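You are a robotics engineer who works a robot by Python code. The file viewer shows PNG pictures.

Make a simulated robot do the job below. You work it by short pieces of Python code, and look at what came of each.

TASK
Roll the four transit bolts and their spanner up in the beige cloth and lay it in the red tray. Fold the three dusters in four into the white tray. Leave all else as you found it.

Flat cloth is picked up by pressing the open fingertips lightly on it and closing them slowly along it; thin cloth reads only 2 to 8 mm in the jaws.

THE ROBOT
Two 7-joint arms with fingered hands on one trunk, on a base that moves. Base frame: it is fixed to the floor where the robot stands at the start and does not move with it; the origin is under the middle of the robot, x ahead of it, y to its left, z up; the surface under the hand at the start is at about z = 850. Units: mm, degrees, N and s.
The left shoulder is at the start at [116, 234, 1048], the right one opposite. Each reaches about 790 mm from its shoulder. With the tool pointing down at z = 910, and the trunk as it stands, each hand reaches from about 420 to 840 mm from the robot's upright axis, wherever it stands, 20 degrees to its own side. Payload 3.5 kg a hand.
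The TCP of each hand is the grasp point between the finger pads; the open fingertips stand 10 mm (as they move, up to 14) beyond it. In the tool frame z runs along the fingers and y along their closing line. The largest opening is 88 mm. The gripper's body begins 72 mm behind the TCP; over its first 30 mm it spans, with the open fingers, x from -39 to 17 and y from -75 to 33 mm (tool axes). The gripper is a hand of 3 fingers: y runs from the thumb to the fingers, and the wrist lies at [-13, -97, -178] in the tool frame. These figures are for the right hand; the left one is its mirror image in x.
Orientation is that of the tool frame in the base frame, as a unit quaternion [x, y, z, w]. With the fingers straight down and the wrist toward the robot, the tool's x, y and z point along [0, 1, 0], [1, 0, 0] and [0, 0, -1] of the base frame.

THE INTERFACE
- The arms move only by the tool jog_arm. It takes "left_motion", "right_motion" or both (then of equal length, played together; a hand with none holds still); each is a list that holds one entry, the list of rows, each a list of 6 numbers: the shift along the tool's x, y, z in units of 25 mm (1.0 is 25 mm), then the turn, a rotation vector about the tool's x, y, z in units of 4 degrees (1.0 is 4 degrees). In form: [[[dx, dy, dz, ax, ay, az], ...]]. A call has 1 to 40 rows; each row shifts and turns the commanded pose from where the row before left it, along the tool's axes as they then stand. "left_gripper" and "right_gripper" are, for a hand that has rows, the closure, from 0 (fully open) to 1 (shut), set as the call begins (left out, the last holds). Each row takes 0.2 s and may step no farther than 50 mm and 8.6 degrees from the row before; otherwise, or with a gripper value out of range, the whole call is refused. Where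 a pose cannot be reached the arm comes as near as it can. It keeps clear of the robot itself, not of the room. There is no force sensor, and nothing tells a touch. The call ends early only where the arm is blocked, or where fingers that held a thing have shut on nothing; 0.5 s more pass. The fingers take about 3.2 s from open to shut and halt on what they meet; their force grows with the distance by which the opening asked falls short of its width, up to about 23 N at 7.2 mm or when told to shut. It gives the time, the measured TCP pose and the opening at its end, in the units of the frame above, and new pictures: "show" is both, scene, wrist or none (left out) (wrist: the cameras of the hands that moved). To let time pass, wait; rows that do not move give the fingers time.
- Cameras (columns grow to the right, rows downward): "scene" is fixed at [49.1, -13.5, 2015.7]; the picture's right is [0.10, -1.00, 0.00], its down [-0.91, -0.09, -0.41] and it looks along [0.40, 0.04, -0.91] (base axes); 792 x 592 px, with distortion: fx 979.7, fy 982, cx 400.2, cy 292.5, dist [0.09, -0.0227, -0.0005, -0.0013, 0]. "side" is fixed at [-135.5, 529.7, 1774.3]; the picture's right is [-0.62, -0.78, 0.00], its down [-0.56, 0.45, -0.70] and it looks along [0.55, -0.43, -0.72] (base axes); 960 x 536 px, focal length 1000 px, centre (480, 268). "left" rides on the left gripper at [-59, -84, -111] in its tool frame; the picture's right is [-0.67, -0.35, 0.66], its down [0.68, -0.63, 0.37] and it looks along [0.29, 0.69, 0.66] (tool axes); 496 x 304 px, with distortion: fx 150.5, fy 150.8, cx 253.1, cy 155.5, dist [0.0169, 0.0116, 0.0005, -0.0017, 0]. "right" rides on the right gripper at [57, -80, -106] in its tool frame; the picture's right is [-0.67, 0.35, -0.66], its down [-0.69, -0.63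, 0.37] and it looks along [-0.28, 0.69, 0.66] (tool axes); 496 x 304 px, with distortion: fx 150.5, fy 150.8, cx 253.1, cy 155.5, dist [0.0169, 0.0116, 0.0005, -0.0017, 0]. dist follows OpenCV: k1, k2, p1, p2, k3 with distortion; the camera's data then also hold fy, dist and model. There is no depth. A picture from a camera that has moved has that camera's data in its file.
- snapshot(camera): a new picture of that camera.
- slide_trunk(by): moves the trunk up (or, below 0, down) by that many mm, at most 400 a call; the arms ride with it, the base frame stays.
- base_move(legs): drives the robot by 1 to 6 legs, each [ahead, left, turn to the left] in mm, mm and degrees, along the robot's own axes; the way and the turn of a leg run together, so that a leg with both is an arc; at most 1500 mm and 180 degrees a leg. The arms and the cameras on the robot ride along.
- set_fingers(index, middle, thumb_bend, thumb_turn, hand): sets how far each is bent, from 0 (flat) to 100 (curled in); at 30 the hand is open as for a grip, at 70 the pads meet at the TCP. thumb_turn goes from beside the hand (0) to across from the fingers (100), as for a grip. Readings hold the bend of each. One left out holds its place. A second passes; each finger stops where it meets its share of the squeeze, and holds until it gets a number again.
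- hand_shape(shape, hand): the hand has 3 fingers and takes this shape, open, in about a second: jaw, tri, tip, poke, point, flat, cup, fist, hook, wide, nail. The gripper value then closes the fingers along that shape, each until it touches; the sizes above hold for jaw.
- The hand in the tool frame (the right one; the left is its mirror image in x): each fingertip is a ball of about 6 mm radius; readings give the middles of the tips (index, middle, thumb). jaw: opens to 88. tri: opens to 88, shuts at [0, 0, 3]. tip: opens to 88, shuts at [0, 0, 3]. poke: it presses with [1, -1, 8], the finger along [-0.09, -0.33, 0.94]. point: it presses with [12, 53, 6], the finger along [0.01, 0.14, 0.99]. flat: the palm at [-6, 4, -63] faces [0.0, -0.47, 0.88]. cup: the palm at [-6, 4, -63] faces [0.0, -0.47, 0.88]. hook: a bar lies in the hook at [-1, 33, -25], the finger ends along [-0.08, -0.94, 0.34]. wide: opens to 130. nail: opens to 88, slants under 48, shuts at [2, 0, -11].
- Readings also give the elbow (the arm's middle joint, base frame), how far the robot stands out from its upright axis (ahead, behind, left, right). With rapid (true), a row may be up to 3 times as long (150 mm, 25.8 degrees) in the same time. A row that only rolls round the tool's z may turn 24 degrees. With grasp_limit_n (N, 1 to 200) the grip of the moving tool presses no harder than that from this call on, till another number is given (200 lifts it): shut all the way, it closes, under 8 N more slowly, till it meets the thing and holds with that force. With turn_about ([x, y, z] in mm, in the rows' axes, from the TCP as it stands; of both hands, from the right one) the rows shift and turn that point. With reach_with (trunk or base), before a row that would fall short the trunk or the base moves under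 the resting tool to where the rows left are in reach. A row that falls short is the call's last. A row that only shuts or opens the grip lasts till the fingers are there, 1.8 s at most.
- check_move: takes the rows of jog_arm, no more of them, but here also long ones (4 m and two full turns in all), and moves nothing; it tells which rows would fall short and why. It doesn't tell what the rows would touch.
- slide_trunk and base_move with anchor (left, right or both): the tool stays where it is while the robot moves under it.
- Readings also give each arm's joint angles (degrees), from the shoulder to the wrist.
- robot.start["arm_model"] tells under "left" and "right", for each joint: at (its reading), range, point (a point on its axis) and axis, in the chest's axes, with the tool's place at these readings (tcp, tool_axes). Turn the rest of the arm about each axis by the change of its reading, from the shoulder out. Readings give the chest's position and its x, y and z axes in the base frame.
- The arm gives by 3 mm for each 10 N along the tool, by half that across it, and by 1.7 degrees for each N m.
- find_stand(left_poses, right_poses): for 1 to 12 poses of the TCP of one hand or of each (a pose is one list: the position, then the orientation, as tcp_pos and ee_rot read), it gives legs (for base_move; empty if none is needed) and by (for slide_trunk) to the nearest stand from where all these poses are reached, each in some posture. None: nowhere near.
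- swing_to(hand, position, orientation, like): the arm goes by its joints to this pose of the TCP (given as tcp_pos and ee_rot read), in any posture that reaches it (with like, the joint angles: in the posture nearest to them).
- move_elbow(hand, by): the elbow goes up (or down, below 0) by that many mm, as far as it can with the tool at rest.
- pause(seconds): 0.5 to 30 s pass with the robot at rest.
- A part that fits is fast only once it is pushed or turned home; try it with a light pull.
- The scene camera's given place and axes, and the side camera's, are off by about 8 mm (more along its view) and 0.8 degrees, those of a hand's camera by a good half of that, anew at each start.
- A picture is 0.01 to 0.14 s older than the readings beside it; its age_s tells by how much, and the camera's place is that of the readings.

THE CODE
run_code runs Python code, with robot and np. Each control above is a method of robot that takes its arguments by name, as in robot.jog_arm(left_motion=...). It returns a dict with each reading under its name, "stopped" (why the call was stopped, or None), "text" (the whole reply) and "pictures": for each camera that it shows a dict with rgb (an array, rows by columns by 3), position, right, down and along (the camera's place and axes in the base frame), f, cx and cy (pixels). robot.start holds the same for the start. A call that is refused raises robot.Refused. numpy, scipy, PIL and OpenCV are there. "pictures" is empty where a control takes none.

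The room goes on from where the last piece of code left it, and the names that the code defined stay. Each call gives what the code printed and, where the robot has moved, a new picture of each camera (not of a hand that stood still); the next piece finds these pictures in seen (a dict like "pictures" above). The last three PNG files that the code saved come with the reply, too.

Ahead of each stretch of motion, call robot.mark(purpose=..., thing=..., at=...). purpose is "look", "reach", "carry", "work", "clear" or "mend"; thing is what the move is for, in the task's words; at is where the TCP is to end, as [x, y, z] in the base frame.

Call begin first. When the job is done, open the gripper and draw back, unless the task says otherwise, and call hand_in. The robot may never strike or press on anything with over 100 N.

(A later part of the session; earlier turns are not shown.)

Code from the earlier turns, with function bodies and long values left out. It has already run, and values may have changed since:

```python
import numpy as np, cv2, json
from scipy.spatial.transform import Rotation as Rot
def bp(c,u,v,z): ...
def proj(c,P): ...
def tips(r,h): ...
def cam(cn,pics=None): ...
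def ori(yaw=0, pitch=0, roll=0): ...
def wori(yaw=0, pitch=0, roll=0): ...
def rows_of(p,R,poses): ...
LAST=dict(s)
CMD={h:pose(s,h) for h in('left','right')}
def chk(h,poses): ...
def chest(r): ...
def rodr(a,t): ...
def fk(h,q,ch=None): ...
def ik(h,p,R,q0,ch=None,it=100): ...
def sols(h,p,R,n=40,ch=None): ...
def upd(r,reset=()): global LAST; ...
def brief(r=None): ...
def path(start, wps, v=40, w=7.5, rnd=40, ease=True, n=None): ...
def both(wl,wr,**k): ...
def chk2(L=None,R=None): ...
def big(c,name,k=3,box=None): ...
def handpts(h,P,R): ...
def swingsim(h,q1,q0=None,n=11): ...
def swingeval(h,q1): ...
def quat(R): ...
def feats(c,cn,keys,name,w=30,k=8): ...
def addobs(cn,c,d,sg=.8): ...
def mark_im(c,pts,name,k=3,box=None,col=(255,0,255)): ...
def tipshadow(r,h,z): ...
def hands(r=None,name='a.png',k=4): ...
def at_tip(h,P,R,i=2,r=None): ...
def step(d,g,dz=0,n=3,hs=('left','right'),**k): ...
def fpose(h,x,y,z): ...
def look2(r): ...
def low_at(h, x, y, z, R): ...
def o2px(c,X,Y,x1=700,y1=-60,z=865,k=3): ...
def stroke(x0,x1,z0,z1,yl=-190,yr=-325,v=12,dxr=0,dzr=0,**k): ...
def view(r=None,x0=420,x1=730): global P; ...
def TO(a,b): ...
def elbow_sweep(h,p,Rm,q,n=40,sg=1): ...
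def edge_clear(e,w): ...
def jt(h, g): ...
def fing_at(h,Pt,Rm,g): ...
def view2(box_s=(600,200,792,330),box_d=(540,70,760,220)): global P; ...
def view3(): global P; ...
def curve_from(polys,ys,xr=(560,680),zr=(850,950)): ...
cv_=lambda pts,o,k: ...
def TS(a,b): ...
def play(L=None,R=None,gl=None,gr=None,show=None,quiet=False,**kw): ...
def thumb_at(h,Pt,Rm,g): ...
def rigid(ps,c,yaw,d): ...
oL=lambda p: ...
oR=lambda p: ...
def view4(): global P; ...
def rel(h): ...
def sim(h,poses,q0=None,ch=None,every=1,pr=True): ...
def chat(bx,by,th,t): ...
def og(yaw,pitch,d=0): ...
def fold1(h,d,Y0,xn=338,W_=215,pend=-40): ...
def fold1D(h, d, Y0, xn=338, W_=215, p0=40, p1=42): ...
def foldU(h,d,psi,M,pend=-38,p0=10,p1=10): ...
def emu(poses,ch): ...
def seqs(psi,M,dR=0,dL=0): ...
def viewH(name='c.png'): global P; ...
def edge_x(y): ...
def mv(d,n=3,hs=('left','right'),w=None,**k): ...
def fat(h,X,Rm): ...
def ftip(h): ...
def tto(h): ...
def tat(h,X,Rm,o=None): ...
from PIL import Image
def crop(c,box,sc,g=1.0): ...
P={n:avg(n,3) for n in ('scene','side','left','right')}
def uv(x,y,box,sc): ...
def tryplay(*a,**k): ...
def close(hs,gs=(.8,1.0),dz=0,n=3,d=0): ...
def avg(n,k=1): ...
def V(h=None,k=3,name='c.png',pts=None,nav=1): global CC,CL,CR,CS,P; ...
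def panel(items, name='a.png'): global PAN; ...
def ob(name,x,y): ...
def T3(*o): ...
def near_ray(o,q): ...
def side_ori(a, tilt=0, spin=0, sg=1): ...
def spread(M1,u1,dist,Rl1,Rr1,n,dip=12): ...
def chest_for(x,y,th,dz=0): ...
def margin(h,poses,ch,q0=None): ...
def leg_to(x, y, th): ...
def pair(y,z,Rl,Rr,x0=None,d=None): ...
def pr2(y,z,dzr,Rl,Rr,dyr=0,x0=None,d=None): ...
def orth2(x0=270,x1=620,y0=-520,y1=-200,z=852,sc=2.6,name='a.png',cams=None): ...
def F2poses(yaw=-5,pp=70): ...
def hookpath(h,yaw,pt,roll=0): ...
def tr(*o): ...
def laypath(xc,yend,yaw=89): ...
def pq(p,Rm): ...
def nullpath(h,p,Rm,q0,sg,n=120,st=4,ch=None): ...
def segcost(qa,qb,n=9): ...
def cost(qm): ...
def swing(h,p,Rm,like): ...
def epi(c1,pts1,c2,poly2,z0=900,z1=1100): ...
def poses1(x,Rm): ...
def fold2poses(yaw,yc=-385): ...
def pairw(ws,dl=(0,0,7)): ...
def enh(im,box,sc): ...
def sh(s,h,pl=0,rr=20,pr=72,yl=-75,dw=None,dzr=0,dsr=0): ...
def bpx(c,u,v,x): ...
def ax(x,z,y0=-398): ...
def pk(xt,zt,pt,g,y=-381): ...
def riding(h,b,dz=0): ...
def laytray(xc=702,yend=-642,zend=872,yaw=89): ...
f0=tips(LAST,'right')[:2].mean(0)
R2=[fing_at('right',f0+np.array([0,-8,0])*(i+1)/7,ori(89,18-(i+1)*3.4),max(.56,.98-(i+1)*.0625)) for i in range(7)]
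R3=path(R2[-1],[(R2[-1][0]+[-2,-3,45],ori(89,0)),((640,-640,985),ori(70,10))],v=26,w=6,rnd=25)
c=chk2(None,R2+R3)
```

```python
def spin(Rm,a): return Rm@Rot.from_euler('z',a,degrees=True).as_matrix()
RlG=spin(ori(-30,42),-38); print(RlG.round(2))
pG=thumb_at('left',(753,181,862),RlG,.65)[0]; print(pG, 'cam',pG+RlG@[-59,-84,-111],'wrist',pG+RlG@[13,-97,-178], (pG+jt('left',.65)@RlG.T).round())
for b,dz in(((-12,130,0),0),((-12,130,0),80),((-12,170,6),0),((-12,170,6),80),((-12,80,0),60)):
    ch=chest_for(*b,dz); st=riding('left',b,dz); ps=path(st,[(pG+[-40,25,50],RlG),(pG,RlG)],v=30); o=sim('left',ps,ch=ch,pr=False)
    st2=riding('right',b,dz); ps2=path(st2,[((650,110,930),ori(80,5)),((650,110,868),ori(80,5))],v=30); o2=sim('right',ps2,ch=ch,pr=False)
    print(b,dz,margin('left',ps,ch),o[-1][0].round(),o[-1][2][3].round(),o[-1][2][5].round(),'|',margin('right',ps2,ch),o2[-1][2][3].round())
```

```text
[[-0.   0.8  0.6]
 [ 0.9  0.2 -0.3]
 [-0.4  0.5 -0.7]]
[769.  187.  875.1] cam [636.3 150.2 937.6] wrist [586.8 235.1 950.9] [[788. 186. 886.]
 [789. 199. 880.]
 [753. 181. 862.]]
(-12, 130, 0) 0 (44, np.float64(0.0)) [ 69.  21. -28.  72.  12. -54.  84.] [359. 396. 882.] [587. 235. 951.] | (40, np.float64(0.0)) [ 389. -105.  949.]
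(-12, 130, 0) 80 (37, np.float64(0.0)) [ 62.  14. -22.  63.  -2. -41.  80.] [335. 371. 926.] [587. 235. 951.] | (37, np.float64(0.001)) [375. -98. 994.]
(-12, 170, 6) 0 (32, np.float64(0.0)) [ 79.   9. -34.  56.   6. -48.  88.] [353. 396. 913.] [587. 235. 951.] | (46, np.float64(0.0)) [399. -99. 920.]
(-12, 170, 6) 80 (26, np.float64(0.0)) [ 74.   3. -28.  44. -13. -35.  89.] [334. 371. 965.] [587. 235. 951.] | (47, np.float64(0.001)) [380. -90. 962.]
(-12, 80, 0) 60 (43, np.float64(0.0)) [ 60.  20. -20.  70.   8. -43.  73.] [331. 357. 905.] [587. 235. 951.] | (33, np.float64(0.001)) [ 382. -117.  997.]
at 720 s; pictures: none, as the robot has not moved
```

```python
print({k:v for k,v in LAST.items() if 'stand' in k or 'out' in k})
for hd,pt,sp in((-42,32,-15),(-35,30,-15),(-50,30,-10)):
  RlG=spin(ori(hd,pt),sp); pG=thumb_at('left',(754,187,858),RlG,.65)[0]
  for b in((-12,230,-10),(-12,180,-10),(-15,200,-16),(-12,260,-12)):
    ch=chest_for(*b,0); st=riding('left',b,0); ps=path(st,[(pG+[-35,10,50],RlG),(pG+[-25,0,0],RlG),(pG,RlG)],v=30); o=sim('left',ps,ch=ch,pr=False)
    el,wr=o[-1][2][3],o[-1][2][5]; seg=np.linspace(el,wr,30); roll=np.array([[490,y,870] for y in range(-30,270,10)])
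    print(hd,b,st[0].round(),margin('left',ps,ch),o[-1][0].round(),el.round(),wr.round(),'d roll axis',round(np.linalg.norm(seg[:,None]-roll[None],axis=2).min()))
```

```text
{"right joints allow a turn about the tool's z of": [120.0, -50.0], 'stands out': [680.0, 260.0, 510.0, 490.0]}
-42 (-12, 230, -10) [648. 322. 975.] (53, np.float64(0.0)) [ 71.  30. -29.  69.  45. -46.  38.] [413. 466. 907.] [630. 289. 970.] d roll axis 136
-42 (-12, 180, -10) [648. 272. 975.] (53, np.float64(0.0)) [ 66.  35. -25.  74.  51. -47.  32.] [404. 451. 900.] [630. 289. 970.] d roll axis 128
-42 (-15, 200, -16) [651. 222. 975.] (50, np.float64(0.0)) [ 61.  41. -22.  80.  48. -49.  38.] [416. 465. 894.] [630. 289. 970.] d roll axis 133
-42 (-12, 260, -12) [651. 329. 975.] (53, np.float64(0.0)) [ 71.  30. -29.  69.  41. -47.  42.] [422. 477. 909.] [630. 289. 970.] d roll axis 140
-35 (-12, 230, -10) [648. 322. 975.] (52, np.float64(0.0)) [ 72.  30. -32.  70.  37. -53.  53.] [416. 461. 913.] [622. 271. 976.] d roll axis 129
-35 (-12, 180, -10) [648. 272. 975.] (51, np.float64(0.0)) [ 68.  35. -28.  76.  42. -53.  48.] [407. 448. 905.] [622. 271. 976.] d roll axis 122
-35 (-15, 200, -16) [651. 222. 975.] (49, np.float64(0.0)) [ 63.  41. -25.  81.  41. -56.  53.] [420. 461. 900.] [622. 271. 976.] d roll axis 126
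-35 (-12, 260, -12) [651. 329. 975.] (52, np.float64(0.0)) [ 73.  29. -33.  70.  34. -54.  57.] [425. 471. 916.] [622. 271. 976.] d roll axis 133
-50 (-12, 230, -10) [648. 322. 975.] (53, np.float64(0.0)) [ 73.  30. -26.  63.  67. -46.   9.] [418. 462. 917.] [653. 306. 976.] d roll axis 152
-50 (-12, 180, -10) [648. 272. 975.] (54, np.float64(0.0)) [ 68.  35. -22.  67.  73. -49.   4.] [410. 444. 909.] [653. 306. 976.] d roll axis 142
-50 (-15, 200, -16) [651. 222. 975.] (54, np.float64(0.0)) [ 63.  41. -19.  73.  70. -49.  11.] [422. 460. 902.] [653. 306. 976.] d roll axis 149
-50 (-12, 260, -12) [651. 329. 975.] (53, np.float64(0.0)) [ 73.  30. -27.  63.  63. -45.  13.] [427. 474. 919.] [653. 306. 976.] d roll axis 158
at 720 s; pictures: none, as the robot has not moved
```

```python
robot.mark(purpose='reach',thing='blue duster, far-left corner',at=[770,178,874])
r=upd(robot.slide_trunk(by=70),reset=('left','right'))
r=upd(robot.base_move(legs=[leg_to(-15,230,-10)]),reset=('left','right')); brief()
RlG=spin(ori(-38,32),-15); pG=thumb_at('left',(754,187,858),RlG,.6)[0]
L=path(CMD['left'],[(pG+[-42,14,62],RlG)],v=32,w=6)
c=chk2(L+[(pG+[-22,0,0],RlG),(pG,RlG)],None); print(c)
if 'every row' in c:
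    r=tryplay(L,None,gl=.6,quiet=True); brief(); print(tips(r,'left'))
    V('left',nav=3)
```

```text
t 725.9 stopped None base [-8.3, 226.3, -10.7] chest [17.3, 224.2, 1119.4]
  left [ 652.2  317.1 1045. ] err [0. 0. 0.] 0.0 w 26.8 q [73, 58, -32, 83, 110, -81, 11] el [379.0, 593.0, 1093.0]
  right [ 540.3 -132.2 1054.2] err [0. 0. 0.] 0.0 w 37.4 q [68, 61, -23, 81, 122, -92, 1] el [201.0, -263.0, 1084.0]
every row is in reach
t 728.6 stopped None base [-8.3, 226.3, -10.7] chest [17.7, 224.5, 1119.4]
  left [730.1 196.  934.1] err [ 0.1  1.3 -0.1] 0.3 w 35.1 q [62, 31, -33, 77, 36, -49, 51] el [377.0, 492.0, 978.0]
  right [ 540.6 -131.9 1054.2] err [0.3 0.3 0. ] 0.0 w 37.4 q [68, 61, -23, 81, 122, -92, 1] el [201.0, -263.0, 1084.0]
[[747.6 183.1 943.5]
 [754.8 195.8 942.5]
 [711.6 202.8 920.1]]
at 729 s; pictures: scene, right, left, side, c.png
```

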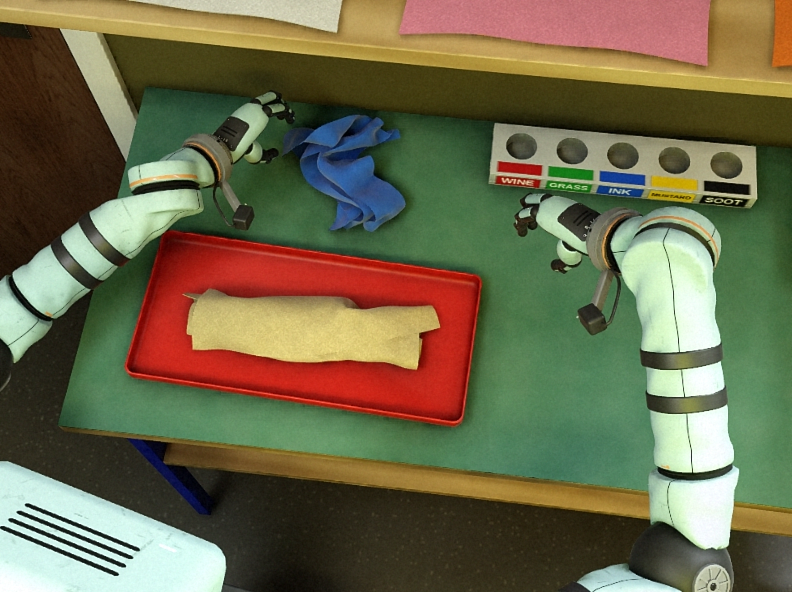

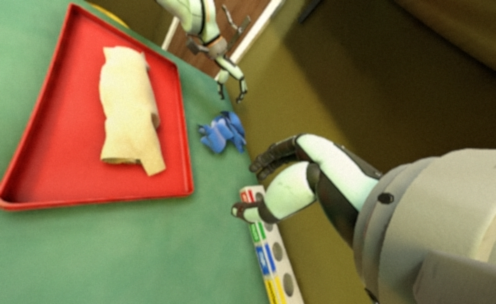

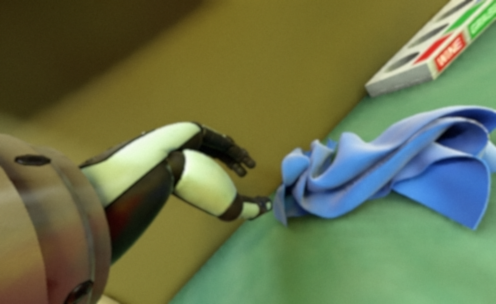

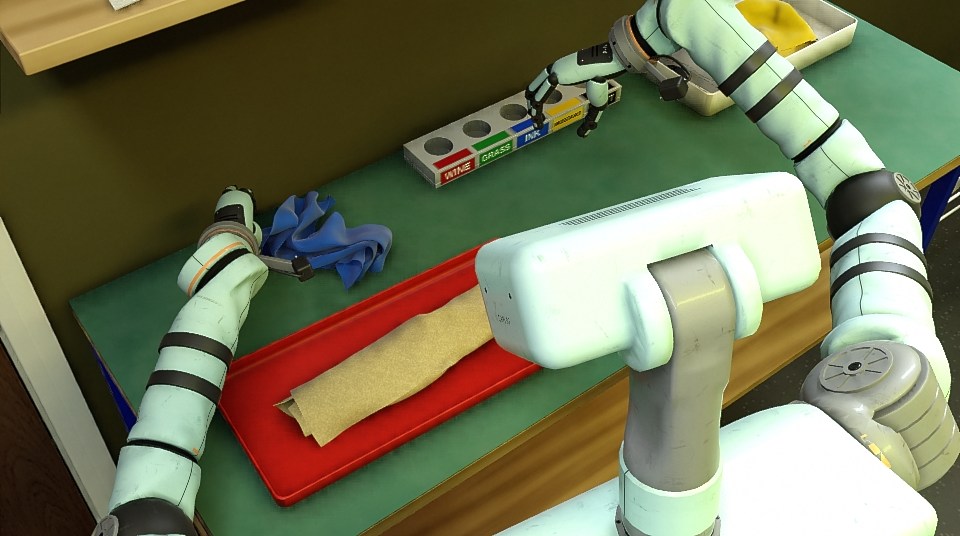

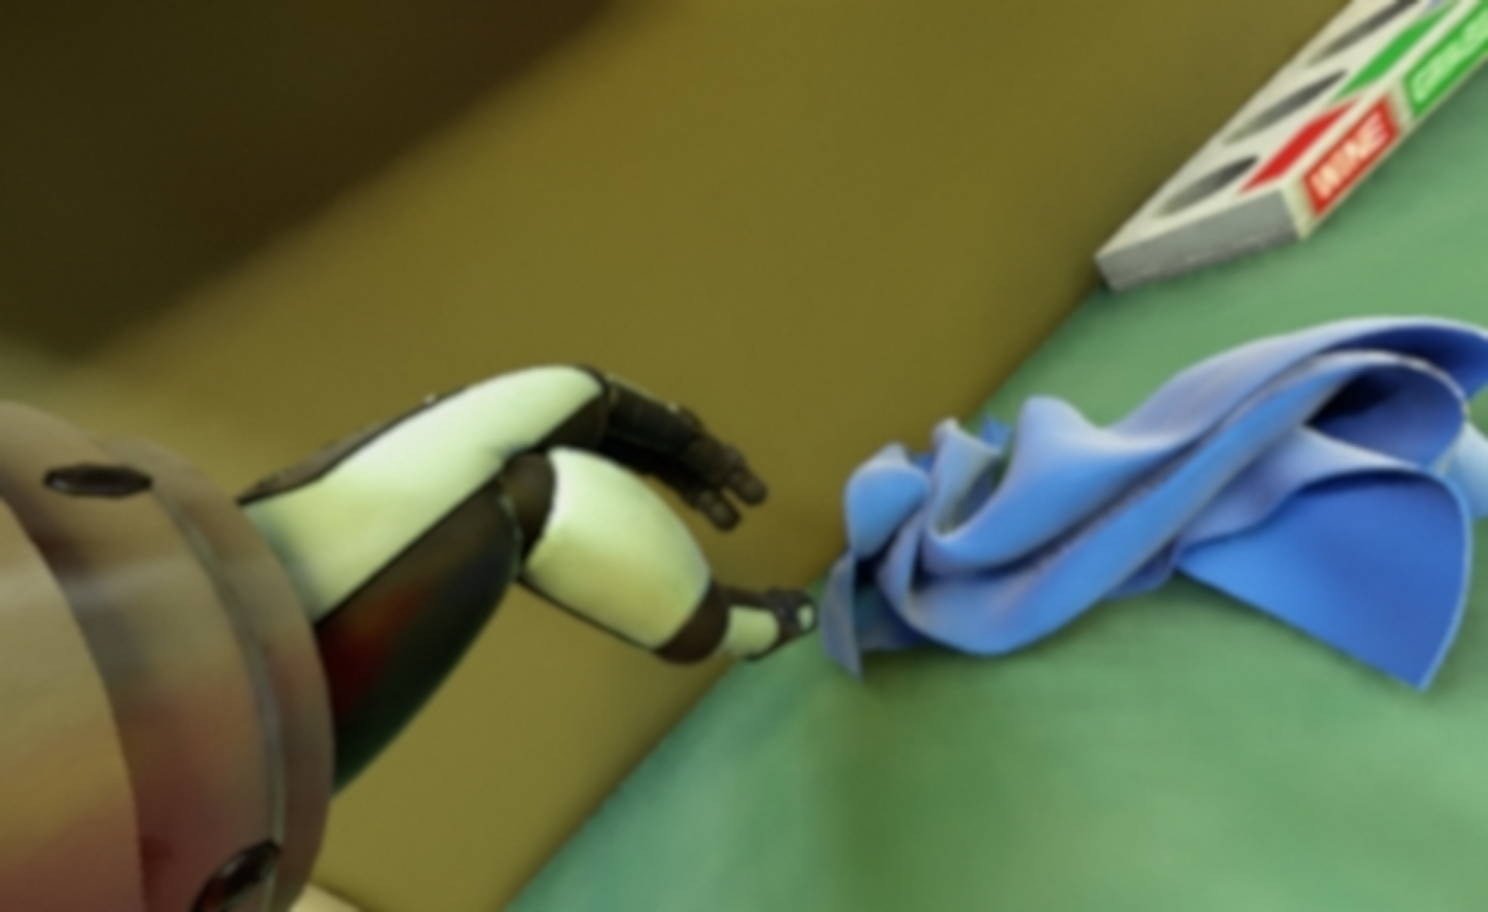

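```python
tr(('scene',281.5,156.5),('left',286.5,226))
tr(('scene',304,141),('left',285,184))
tr(('scene',329,229),('left',474.5,229.5))
for p in[(754,187,858),(746,185,880),(744,202,859),(733,173,873)]: print(p,proj(CL,p).round(1))
panel([('left',(255,135,355,240),9)],'c.png')
for u,v in[(288,217),(300,216),(310,214),(330,218),(318,215)]: print((u,v),bp(CL,u,v,851).round(),bp(CL,u,v,858).round())
```

```text
[741.3 201.2 863.1] [0. 0.]
[747.6 168.5 897.1] [0.3 0.3]
[641.3 125.8 854. ] [0.6 0.6]
(754, 187, 858) [[291.3 214.6]]
(746, 185, 880) [[285.1 204.4]]
(744, 202, 859) [[286.9 227.5]]
(733, 173, 873) [[301.9 204.8]]
(288, 217) [764. 191. 851.] [756. 192. 858.]
(300, 216) [749. 181. 851.] [741. 182. 858.]
(310, 214) [739. 172. 851.] [732. 173. 858.]
(330, 218) [715. 163. 851.] [709. 165. 858.]
(318, 215) [729. 167. 851.] [723. 169. 858.]
at 729 s; pictures: c.png
```

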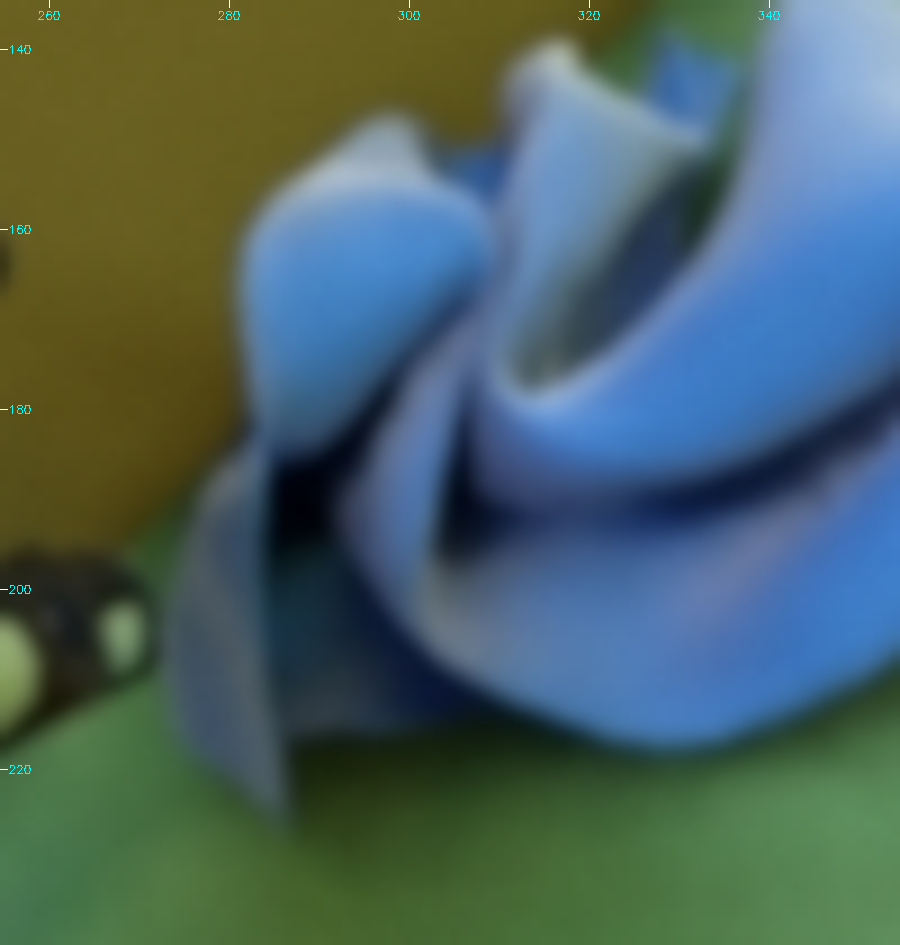

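```python
RlG=spin(ori(-18,35),-48); g=.66
W=[thumb_at('left',(724,191,872),RlG,g),thumb_at('left',(733,188,863),RlG,g),thumb_at('left',(754,186.5,862),RlG,g)]
print([(p+jt('left',g)@Rm.T).round().tolist() for p,Rm in W])
L=path(CMD['left'],W,v=14,w=7,rnd=8)
c=chk2(L,None); print(len(L),c); sim('left',L,every=5)
if 'every row' in c:
    r=tryplay(L,None,gl=g,quiet=True); brief(); print(tips(r,'left'))
    V(False,nav=3); panel([('left',(190,100,370,260),5),('scene',(250,90,370,190),6)],'c.png')
```

```text
[[[758.0, 209.0, 890.0], [753.0, 221.0, 883.0], [724.0, 191.0, 872.0]], [[767.0, 206.0, 881.0], [762.0, 218.0, 874.0], [733.0, 188.0, 863.0]], [[788.0, 205.0, 880.0], [783.0, 216.0, 873.0], [754.0, 186.0, 862.0]]]
11 every row is in reach
  l [731 195 930] e 0.000 [ 61  29 -31  75  31 -50  56] el [374 480 969] wr [ 579  287 1029]
  l [736 201 894] e 0.000 [ 58   9 -19  69  -3 -70  94] el [344 397 930] wr [560 218 993]
  l [768 198 872] e 0.000 [ 67   4 -17  46 -13 -67 110] el [360 355 969] wr [594 188 975]
t 731.1 stopped None base [-8.3, 226.3, -10.7] chest [17.7, 223.7, 1119.4]
  left [769.5 198.9 871.3] err [ 1.1  0.7 -0.8] 0.3 w 31.7 q [66, 6, -20, 48, -10, -69, 111] el [361.0, 364.0, 967.0]
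  right [ 540.5 -132.4 1054.1] err [ 0.2 -0.2 -0.1] 0.0 w 37.4 q [68, 61, -23, 81, 122, -92, 1] el [201.0, -263.0, 1084.0]
[[789.1 205.7 878.4]
 [783.9 217.2 873.2]
 [753.6 186.8 861.5]]
at 731 s; pictures: scene, left, side, c.png
```

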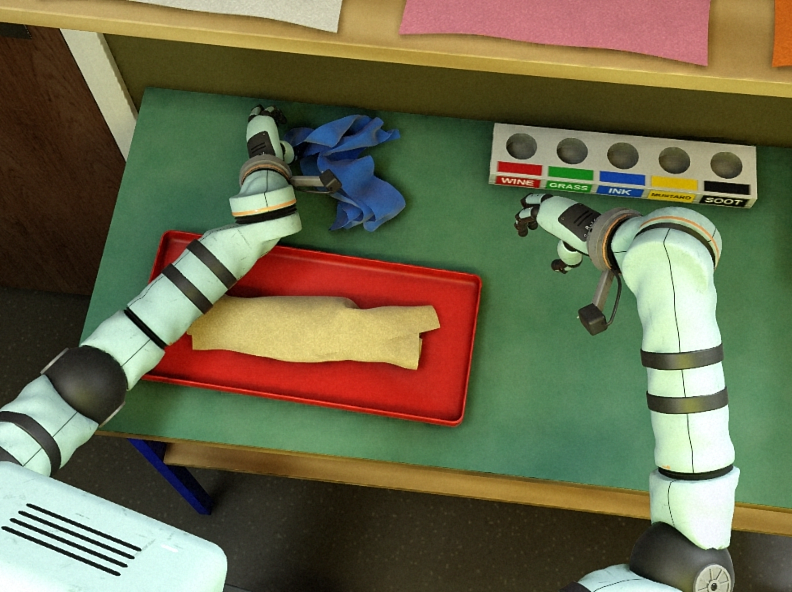

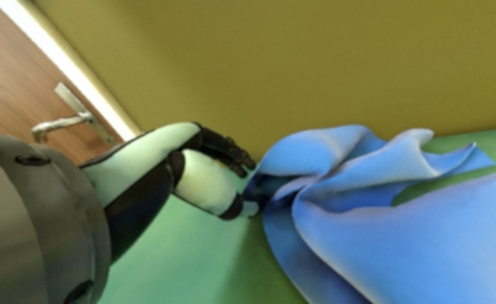

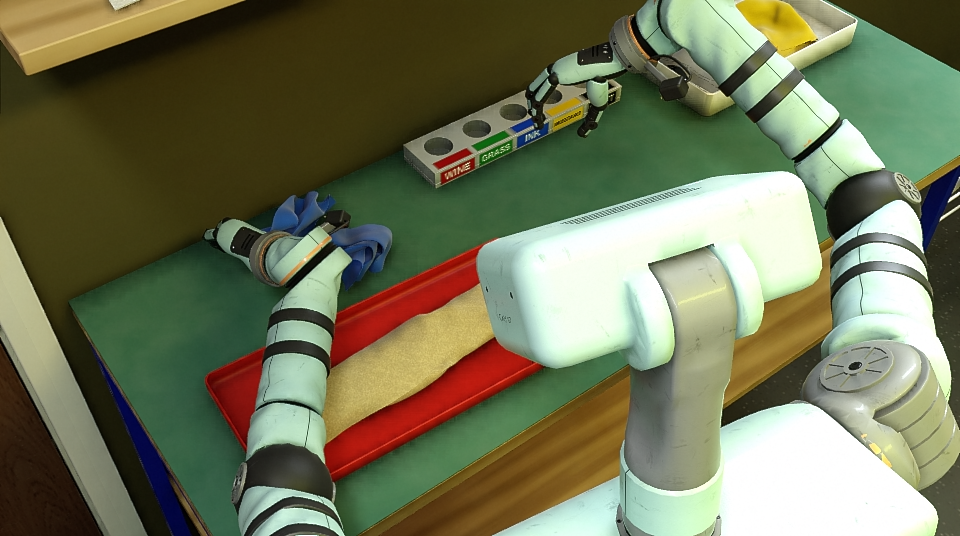

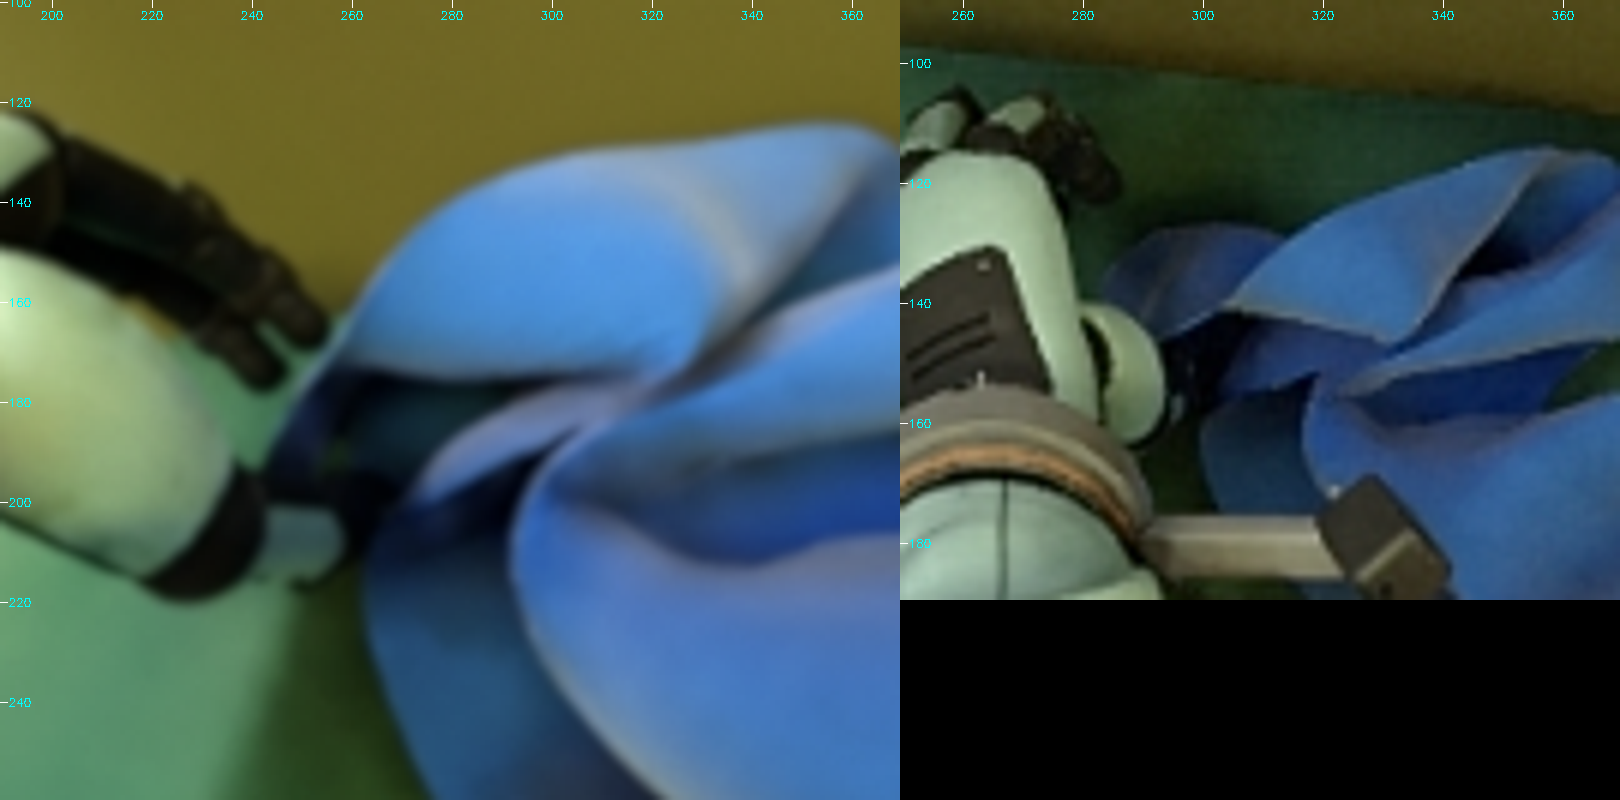

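```python
L=[thumb_at('left',np.array([754,186.5,862])+np.array([2,3,4.5])*min(1,(i+1)/4),RlG,min(.98,.66+.0625*(i+1))) for i in range(7)]
r=tryplay(L,None,gl=1.0,quiet=True); print(r['left_gripper_width'],tips(r,'left'))
robot.mark(purpose='carry',thing='blue duster, lifted by a corner',at=[500,130,1225])
L=path(CMD['left'],[(CMD['left'][0]+[-2,0,30],RlG),((742,170,965),spin(ori(-25,40),-30))],v=22,w=6,rnd=20)
c=chk2(L,None); print(c)
if 'every row' in c:
    r=tryplay(L,None,quiet=True); brief()
    V(False,nav=3); panel([('left',(190,100,496,304),3),('scene',(250,70,430,250),5)],'c.png')
```

```text
0.0 [[765.5 190.5 870.9]
 [757.5 201.9 863.5]
 [755.2 188.9 863.1]]
every row is in reach
t 734.9 stopped None base [-8.3, 226.3, -10.7] chest [17.7, 224.1, 1119.3]
  left [742.3 171.5 964.5] err [ 0.3  1.5 -0.5] 0.3 w 0.0 q [62, 15, -24, 74, 4, -67, 86] el [366.0, 413.0, 957.0]
  right [ 540.6 -132.2 1054.1] err [ 0.3  0.  -0.1] 0.1 w 37.4 q [68, 61, -23, 81, 123, -92, 1] el [201.0, -263.0, 1084.0]
at 735 s; pictures: scene, left, side, c.png
```

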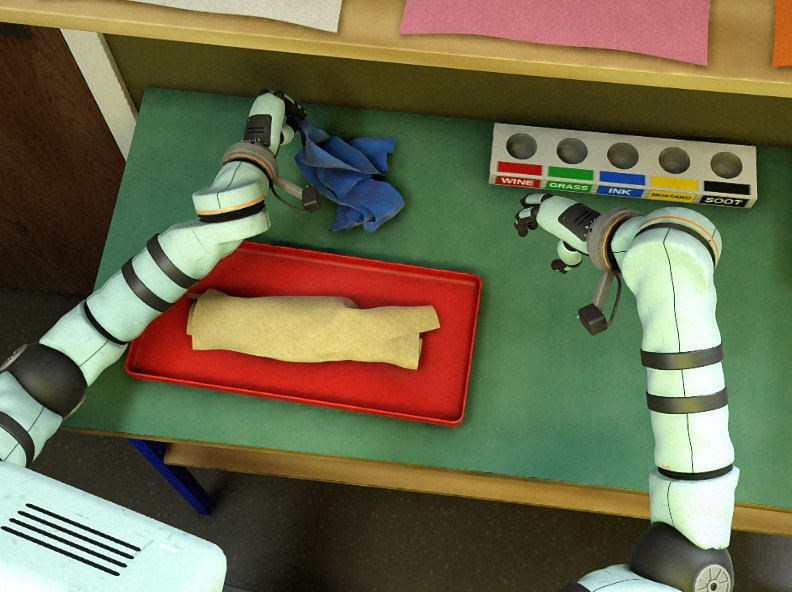

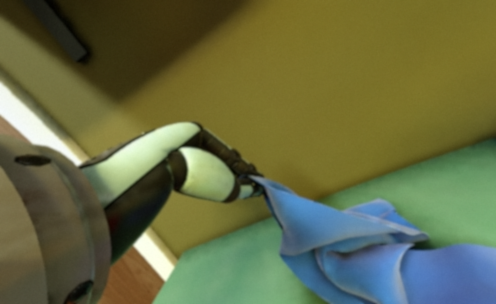

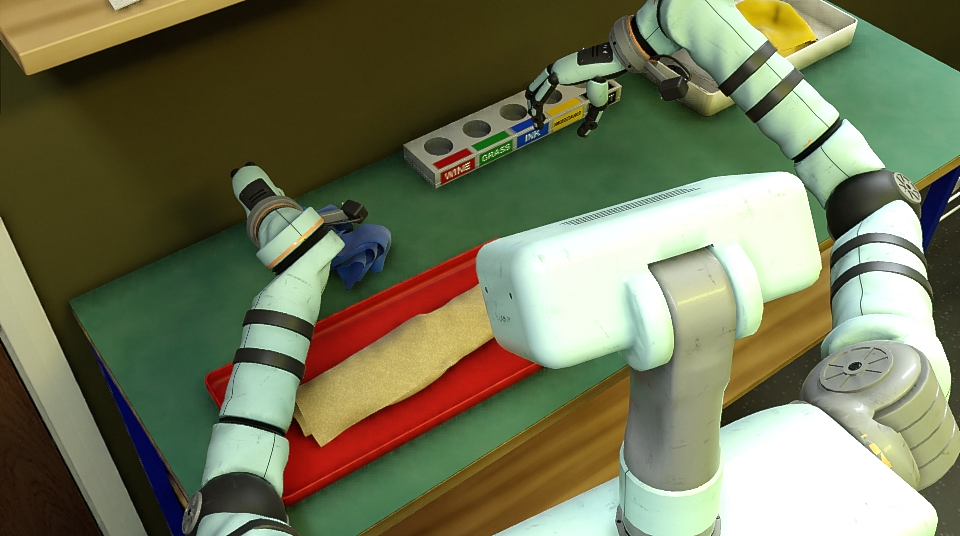

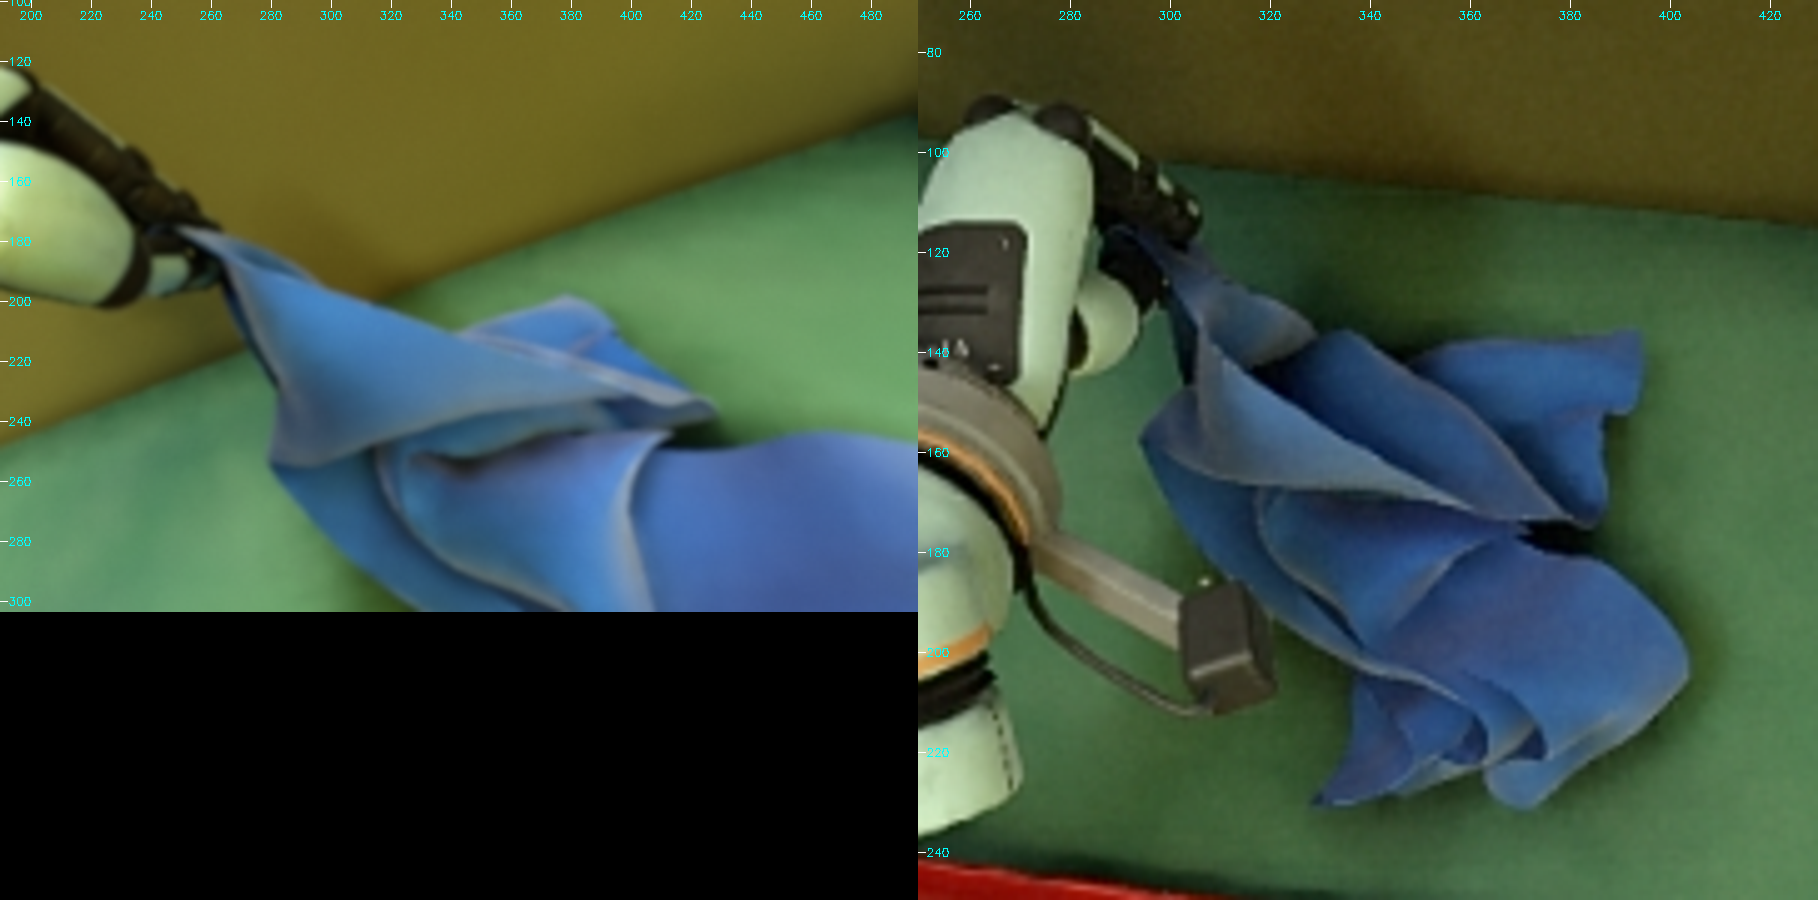

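```python
L=path(CMD['left'],[((715,150,1080),spin(ori(-30,52),-12)),((695,140,1218),ori(-35,66))],v=34,w=6,rnd=30)
c=chk2(L,None); print(c); o=sim('left',L,every=4)
if 'every row' in c:
    r=tryplay(L,None,quiet=True); brief()
    V(False,nav=2); panel([('scene',(200,40,480,300),3),('side',(150,0,450,300),3)],'c.png')
```

```text
every row is in reach
  l [739 167 979] e 0.000 [ 63  16 -25  75   4 -65  84] el [369 416 960] wr [ 556  217 1052]
  l [ 714  150 1087] e 0.000 [ 67  27 -29  86  13 -54  71] el [390 458 995] wr [ 538  245 1117]
  l [ 697  141 1207] e 0.000 [ 76  35 -31  88  17 -41  62] el [ 409  479 1053] wr [ 536  264 1194]
  l [ 695  140 1218] e 0.001 [ 77  36 -32  88  17 -39  61] el [ 410  481 1059] wr [ 537  266 1202]
t 737.3 stopped None base [-8.3, 226.3, -10.7] chest [18.0, 224.3, 1118.9]
  left [ 695.6  141.8 1218.3] err [0.6 1.8 0.3] 0.1 w 0.0 q [77, 37, -32, 89, 18, -40, 62] el [410.0, 486.0, 1062.0]
  right [ 540.7 -132.  1054.2] err [0.4 0.2 0. ] 0.1 w 37.4 q [68, 61, -23, 81, 123, -92, 1] el [201.0, -263.0, 1084.0]
at 738 s; pictures: scene, left, side, c.png
```

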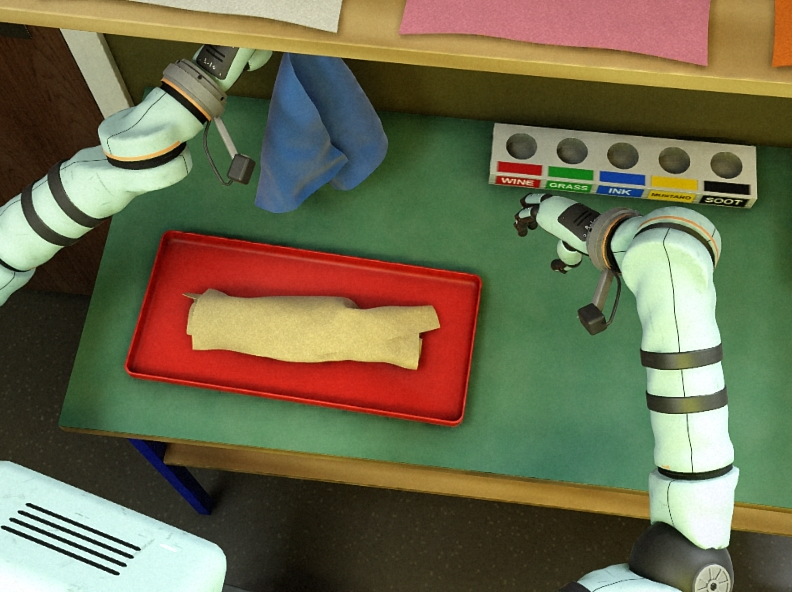

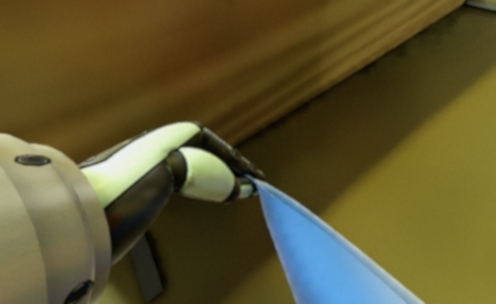

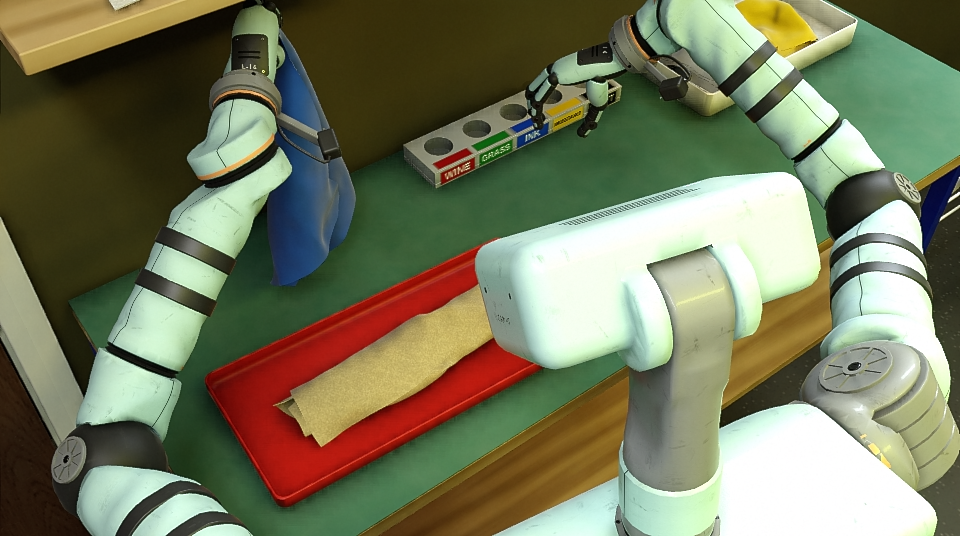

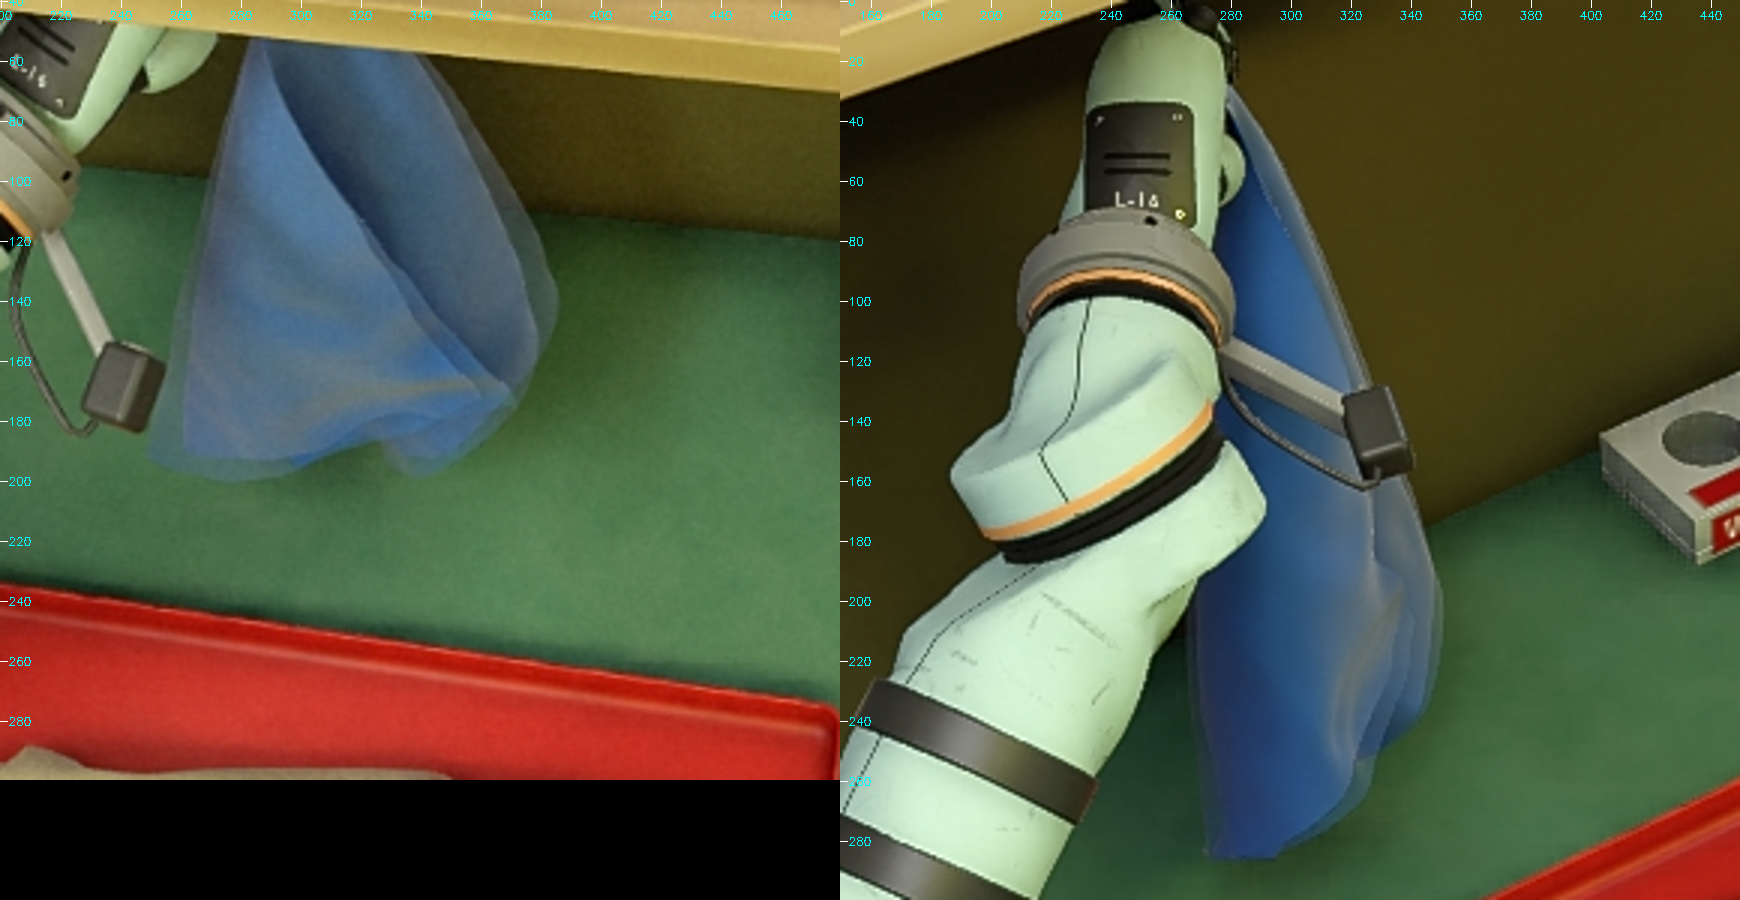

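```python
r=upd(robot.base_move(legs=[leg_to(-175,-270,-9)]),reset=('left','right')); brief()
V(False,nav=1); panel([('scene',(560,60,792,420),3),('side',(540,0,800,260),3),('right',(60,0,330,304),3)],'c.png')
```

```text
t 745.2 stopped None base [-173.2, -264.0, -8.7] chest [-146.9, -270.0, 1118.9]
  left [ 533.1 -327.9 1218.2] err [0. 0. 0.] 0.0 w 0.0 q [77, 36, -32, 89, 18, -40, 62] el [236.0, 7.0, 1062.0]
  right [ 388.4 -607.1 1054.1] err [0. 0. 0.] 0.0 w 37.4 q [68, 61, -23, 81, 123, -92, 1] el [54.0, -749.0, 1084.0]
at 746 s; pictures: scene, right, left, side
```

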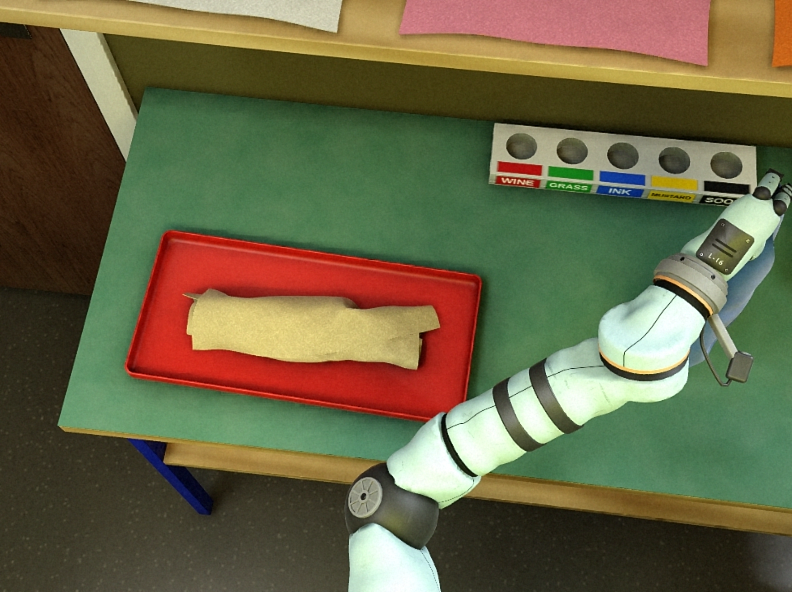

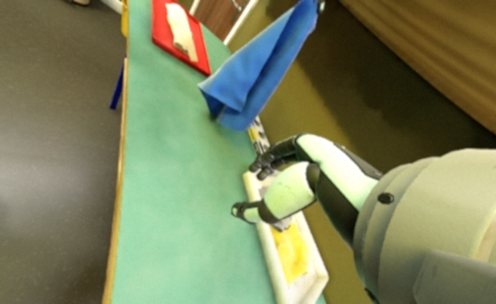

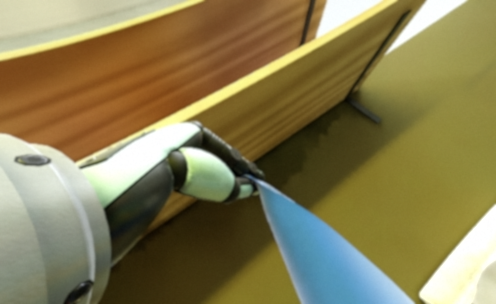

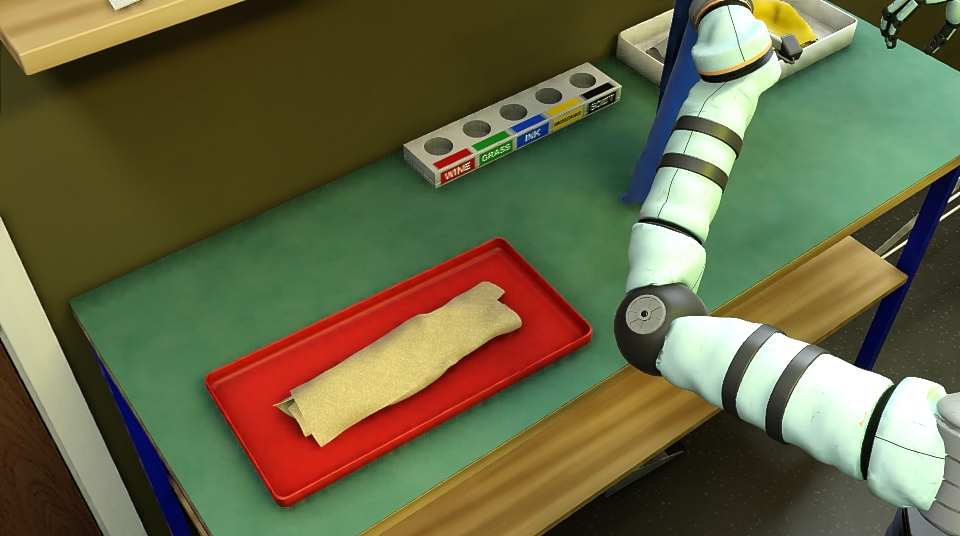

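```python
robot.mark(purpose='reach',thing='blue duster, second corner',at=[460,-330,975])
L,R=both([((480,-270,1235),ori(-45,20))],[((385,-440,990),side_ori(55,15,0,1))],v=22,w=7,rnd=30)
c=chk2(L,R); print(len(L),c); sim('left',L,every=6); sim('right',R,every=4)
if 'every row' in c:
    r=tryplay(L,R,gr=.6,quiet=True); brief()
    V(False,nav=1); panel([('scene',(560,160,792,440),3),('side',(600,0,800,260),3),('right',(120,0,400,304),3)],'c.png')
```

```text
18 every row is in reach
  l [ 531 -326 1219] e 0.000 [ 78  38 -33  88  21 -40  61] el [ 236    9 1069] wr [ 369 -204 1208]
  l [ 512 -305 1225] e 0.000 [ 90  50 -44  89  58 -49  51] el [ 232   46 1145] wr [ 363 -176 1272]
  l [ 493 -284 1231] e 0.000 [100  54 -48  81  90 -63  38] el [ 226   47 1193] wr [ 370 -159 1332]
  l [ 480 -270 1235] e 0.000 [105  52 -50  73 107 -77  33] el [ 224   33 1218] wr [ 381 -154 1369]
  r [ 388 -602 1052] e 0.000 [ 66  59 -21  81 122 -91  -3] el [  56 -749 1074] wr [ 307 -706 1206]
  r [ 387 -562 1037] e 0.000 [ 57  52 -11  88 121 -85 -31] el [  50 -736 1019] wr [ 296 -693 1161]
  r [ 387 -522 1021] e 0.000 [ 52  42  -5  87 127 -88 -59] el [  55 -705  974] wr [ 303 -681 1116]
  r [ 386 -482 1006] e 0.000 [  52   33   -3   81  137 -100  -86] el [  70 -668  952] wr [ 329 -663 1077]
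  r [ 385 -444  991] e 0.000 [  57   27   -4   70  146 -115 -107] el [  93 -636  954] wr [ 364 -637 1050]
  r [ 385 -440  990] e 0.001 [  57   26   -4   69  147 -117 -108] el [  96 -633  956] wr [ 368 -634 1048]
t 750.2 stopped None base [-173.2, -264.0, -8.7] chest [-146.5, -268.4, 1118.9]
  left [ 480.2 -267.8 1234.9] err [ 0.2  2.2 -0.1] 0.3 w 0.0 q [105, 52, -48, 74, 106, -79, 34] el [224.0, 36.0, 1217.0]
  right [ 385.5 -438.   990.1] err [0.5 2.  0.1] 0.2 w 35.1 q [56, 27, -4, 71, 147, -116, -108] el [93.0, -633.0, 955.0]
at 751 s; pictures: scene, right, left, side
```

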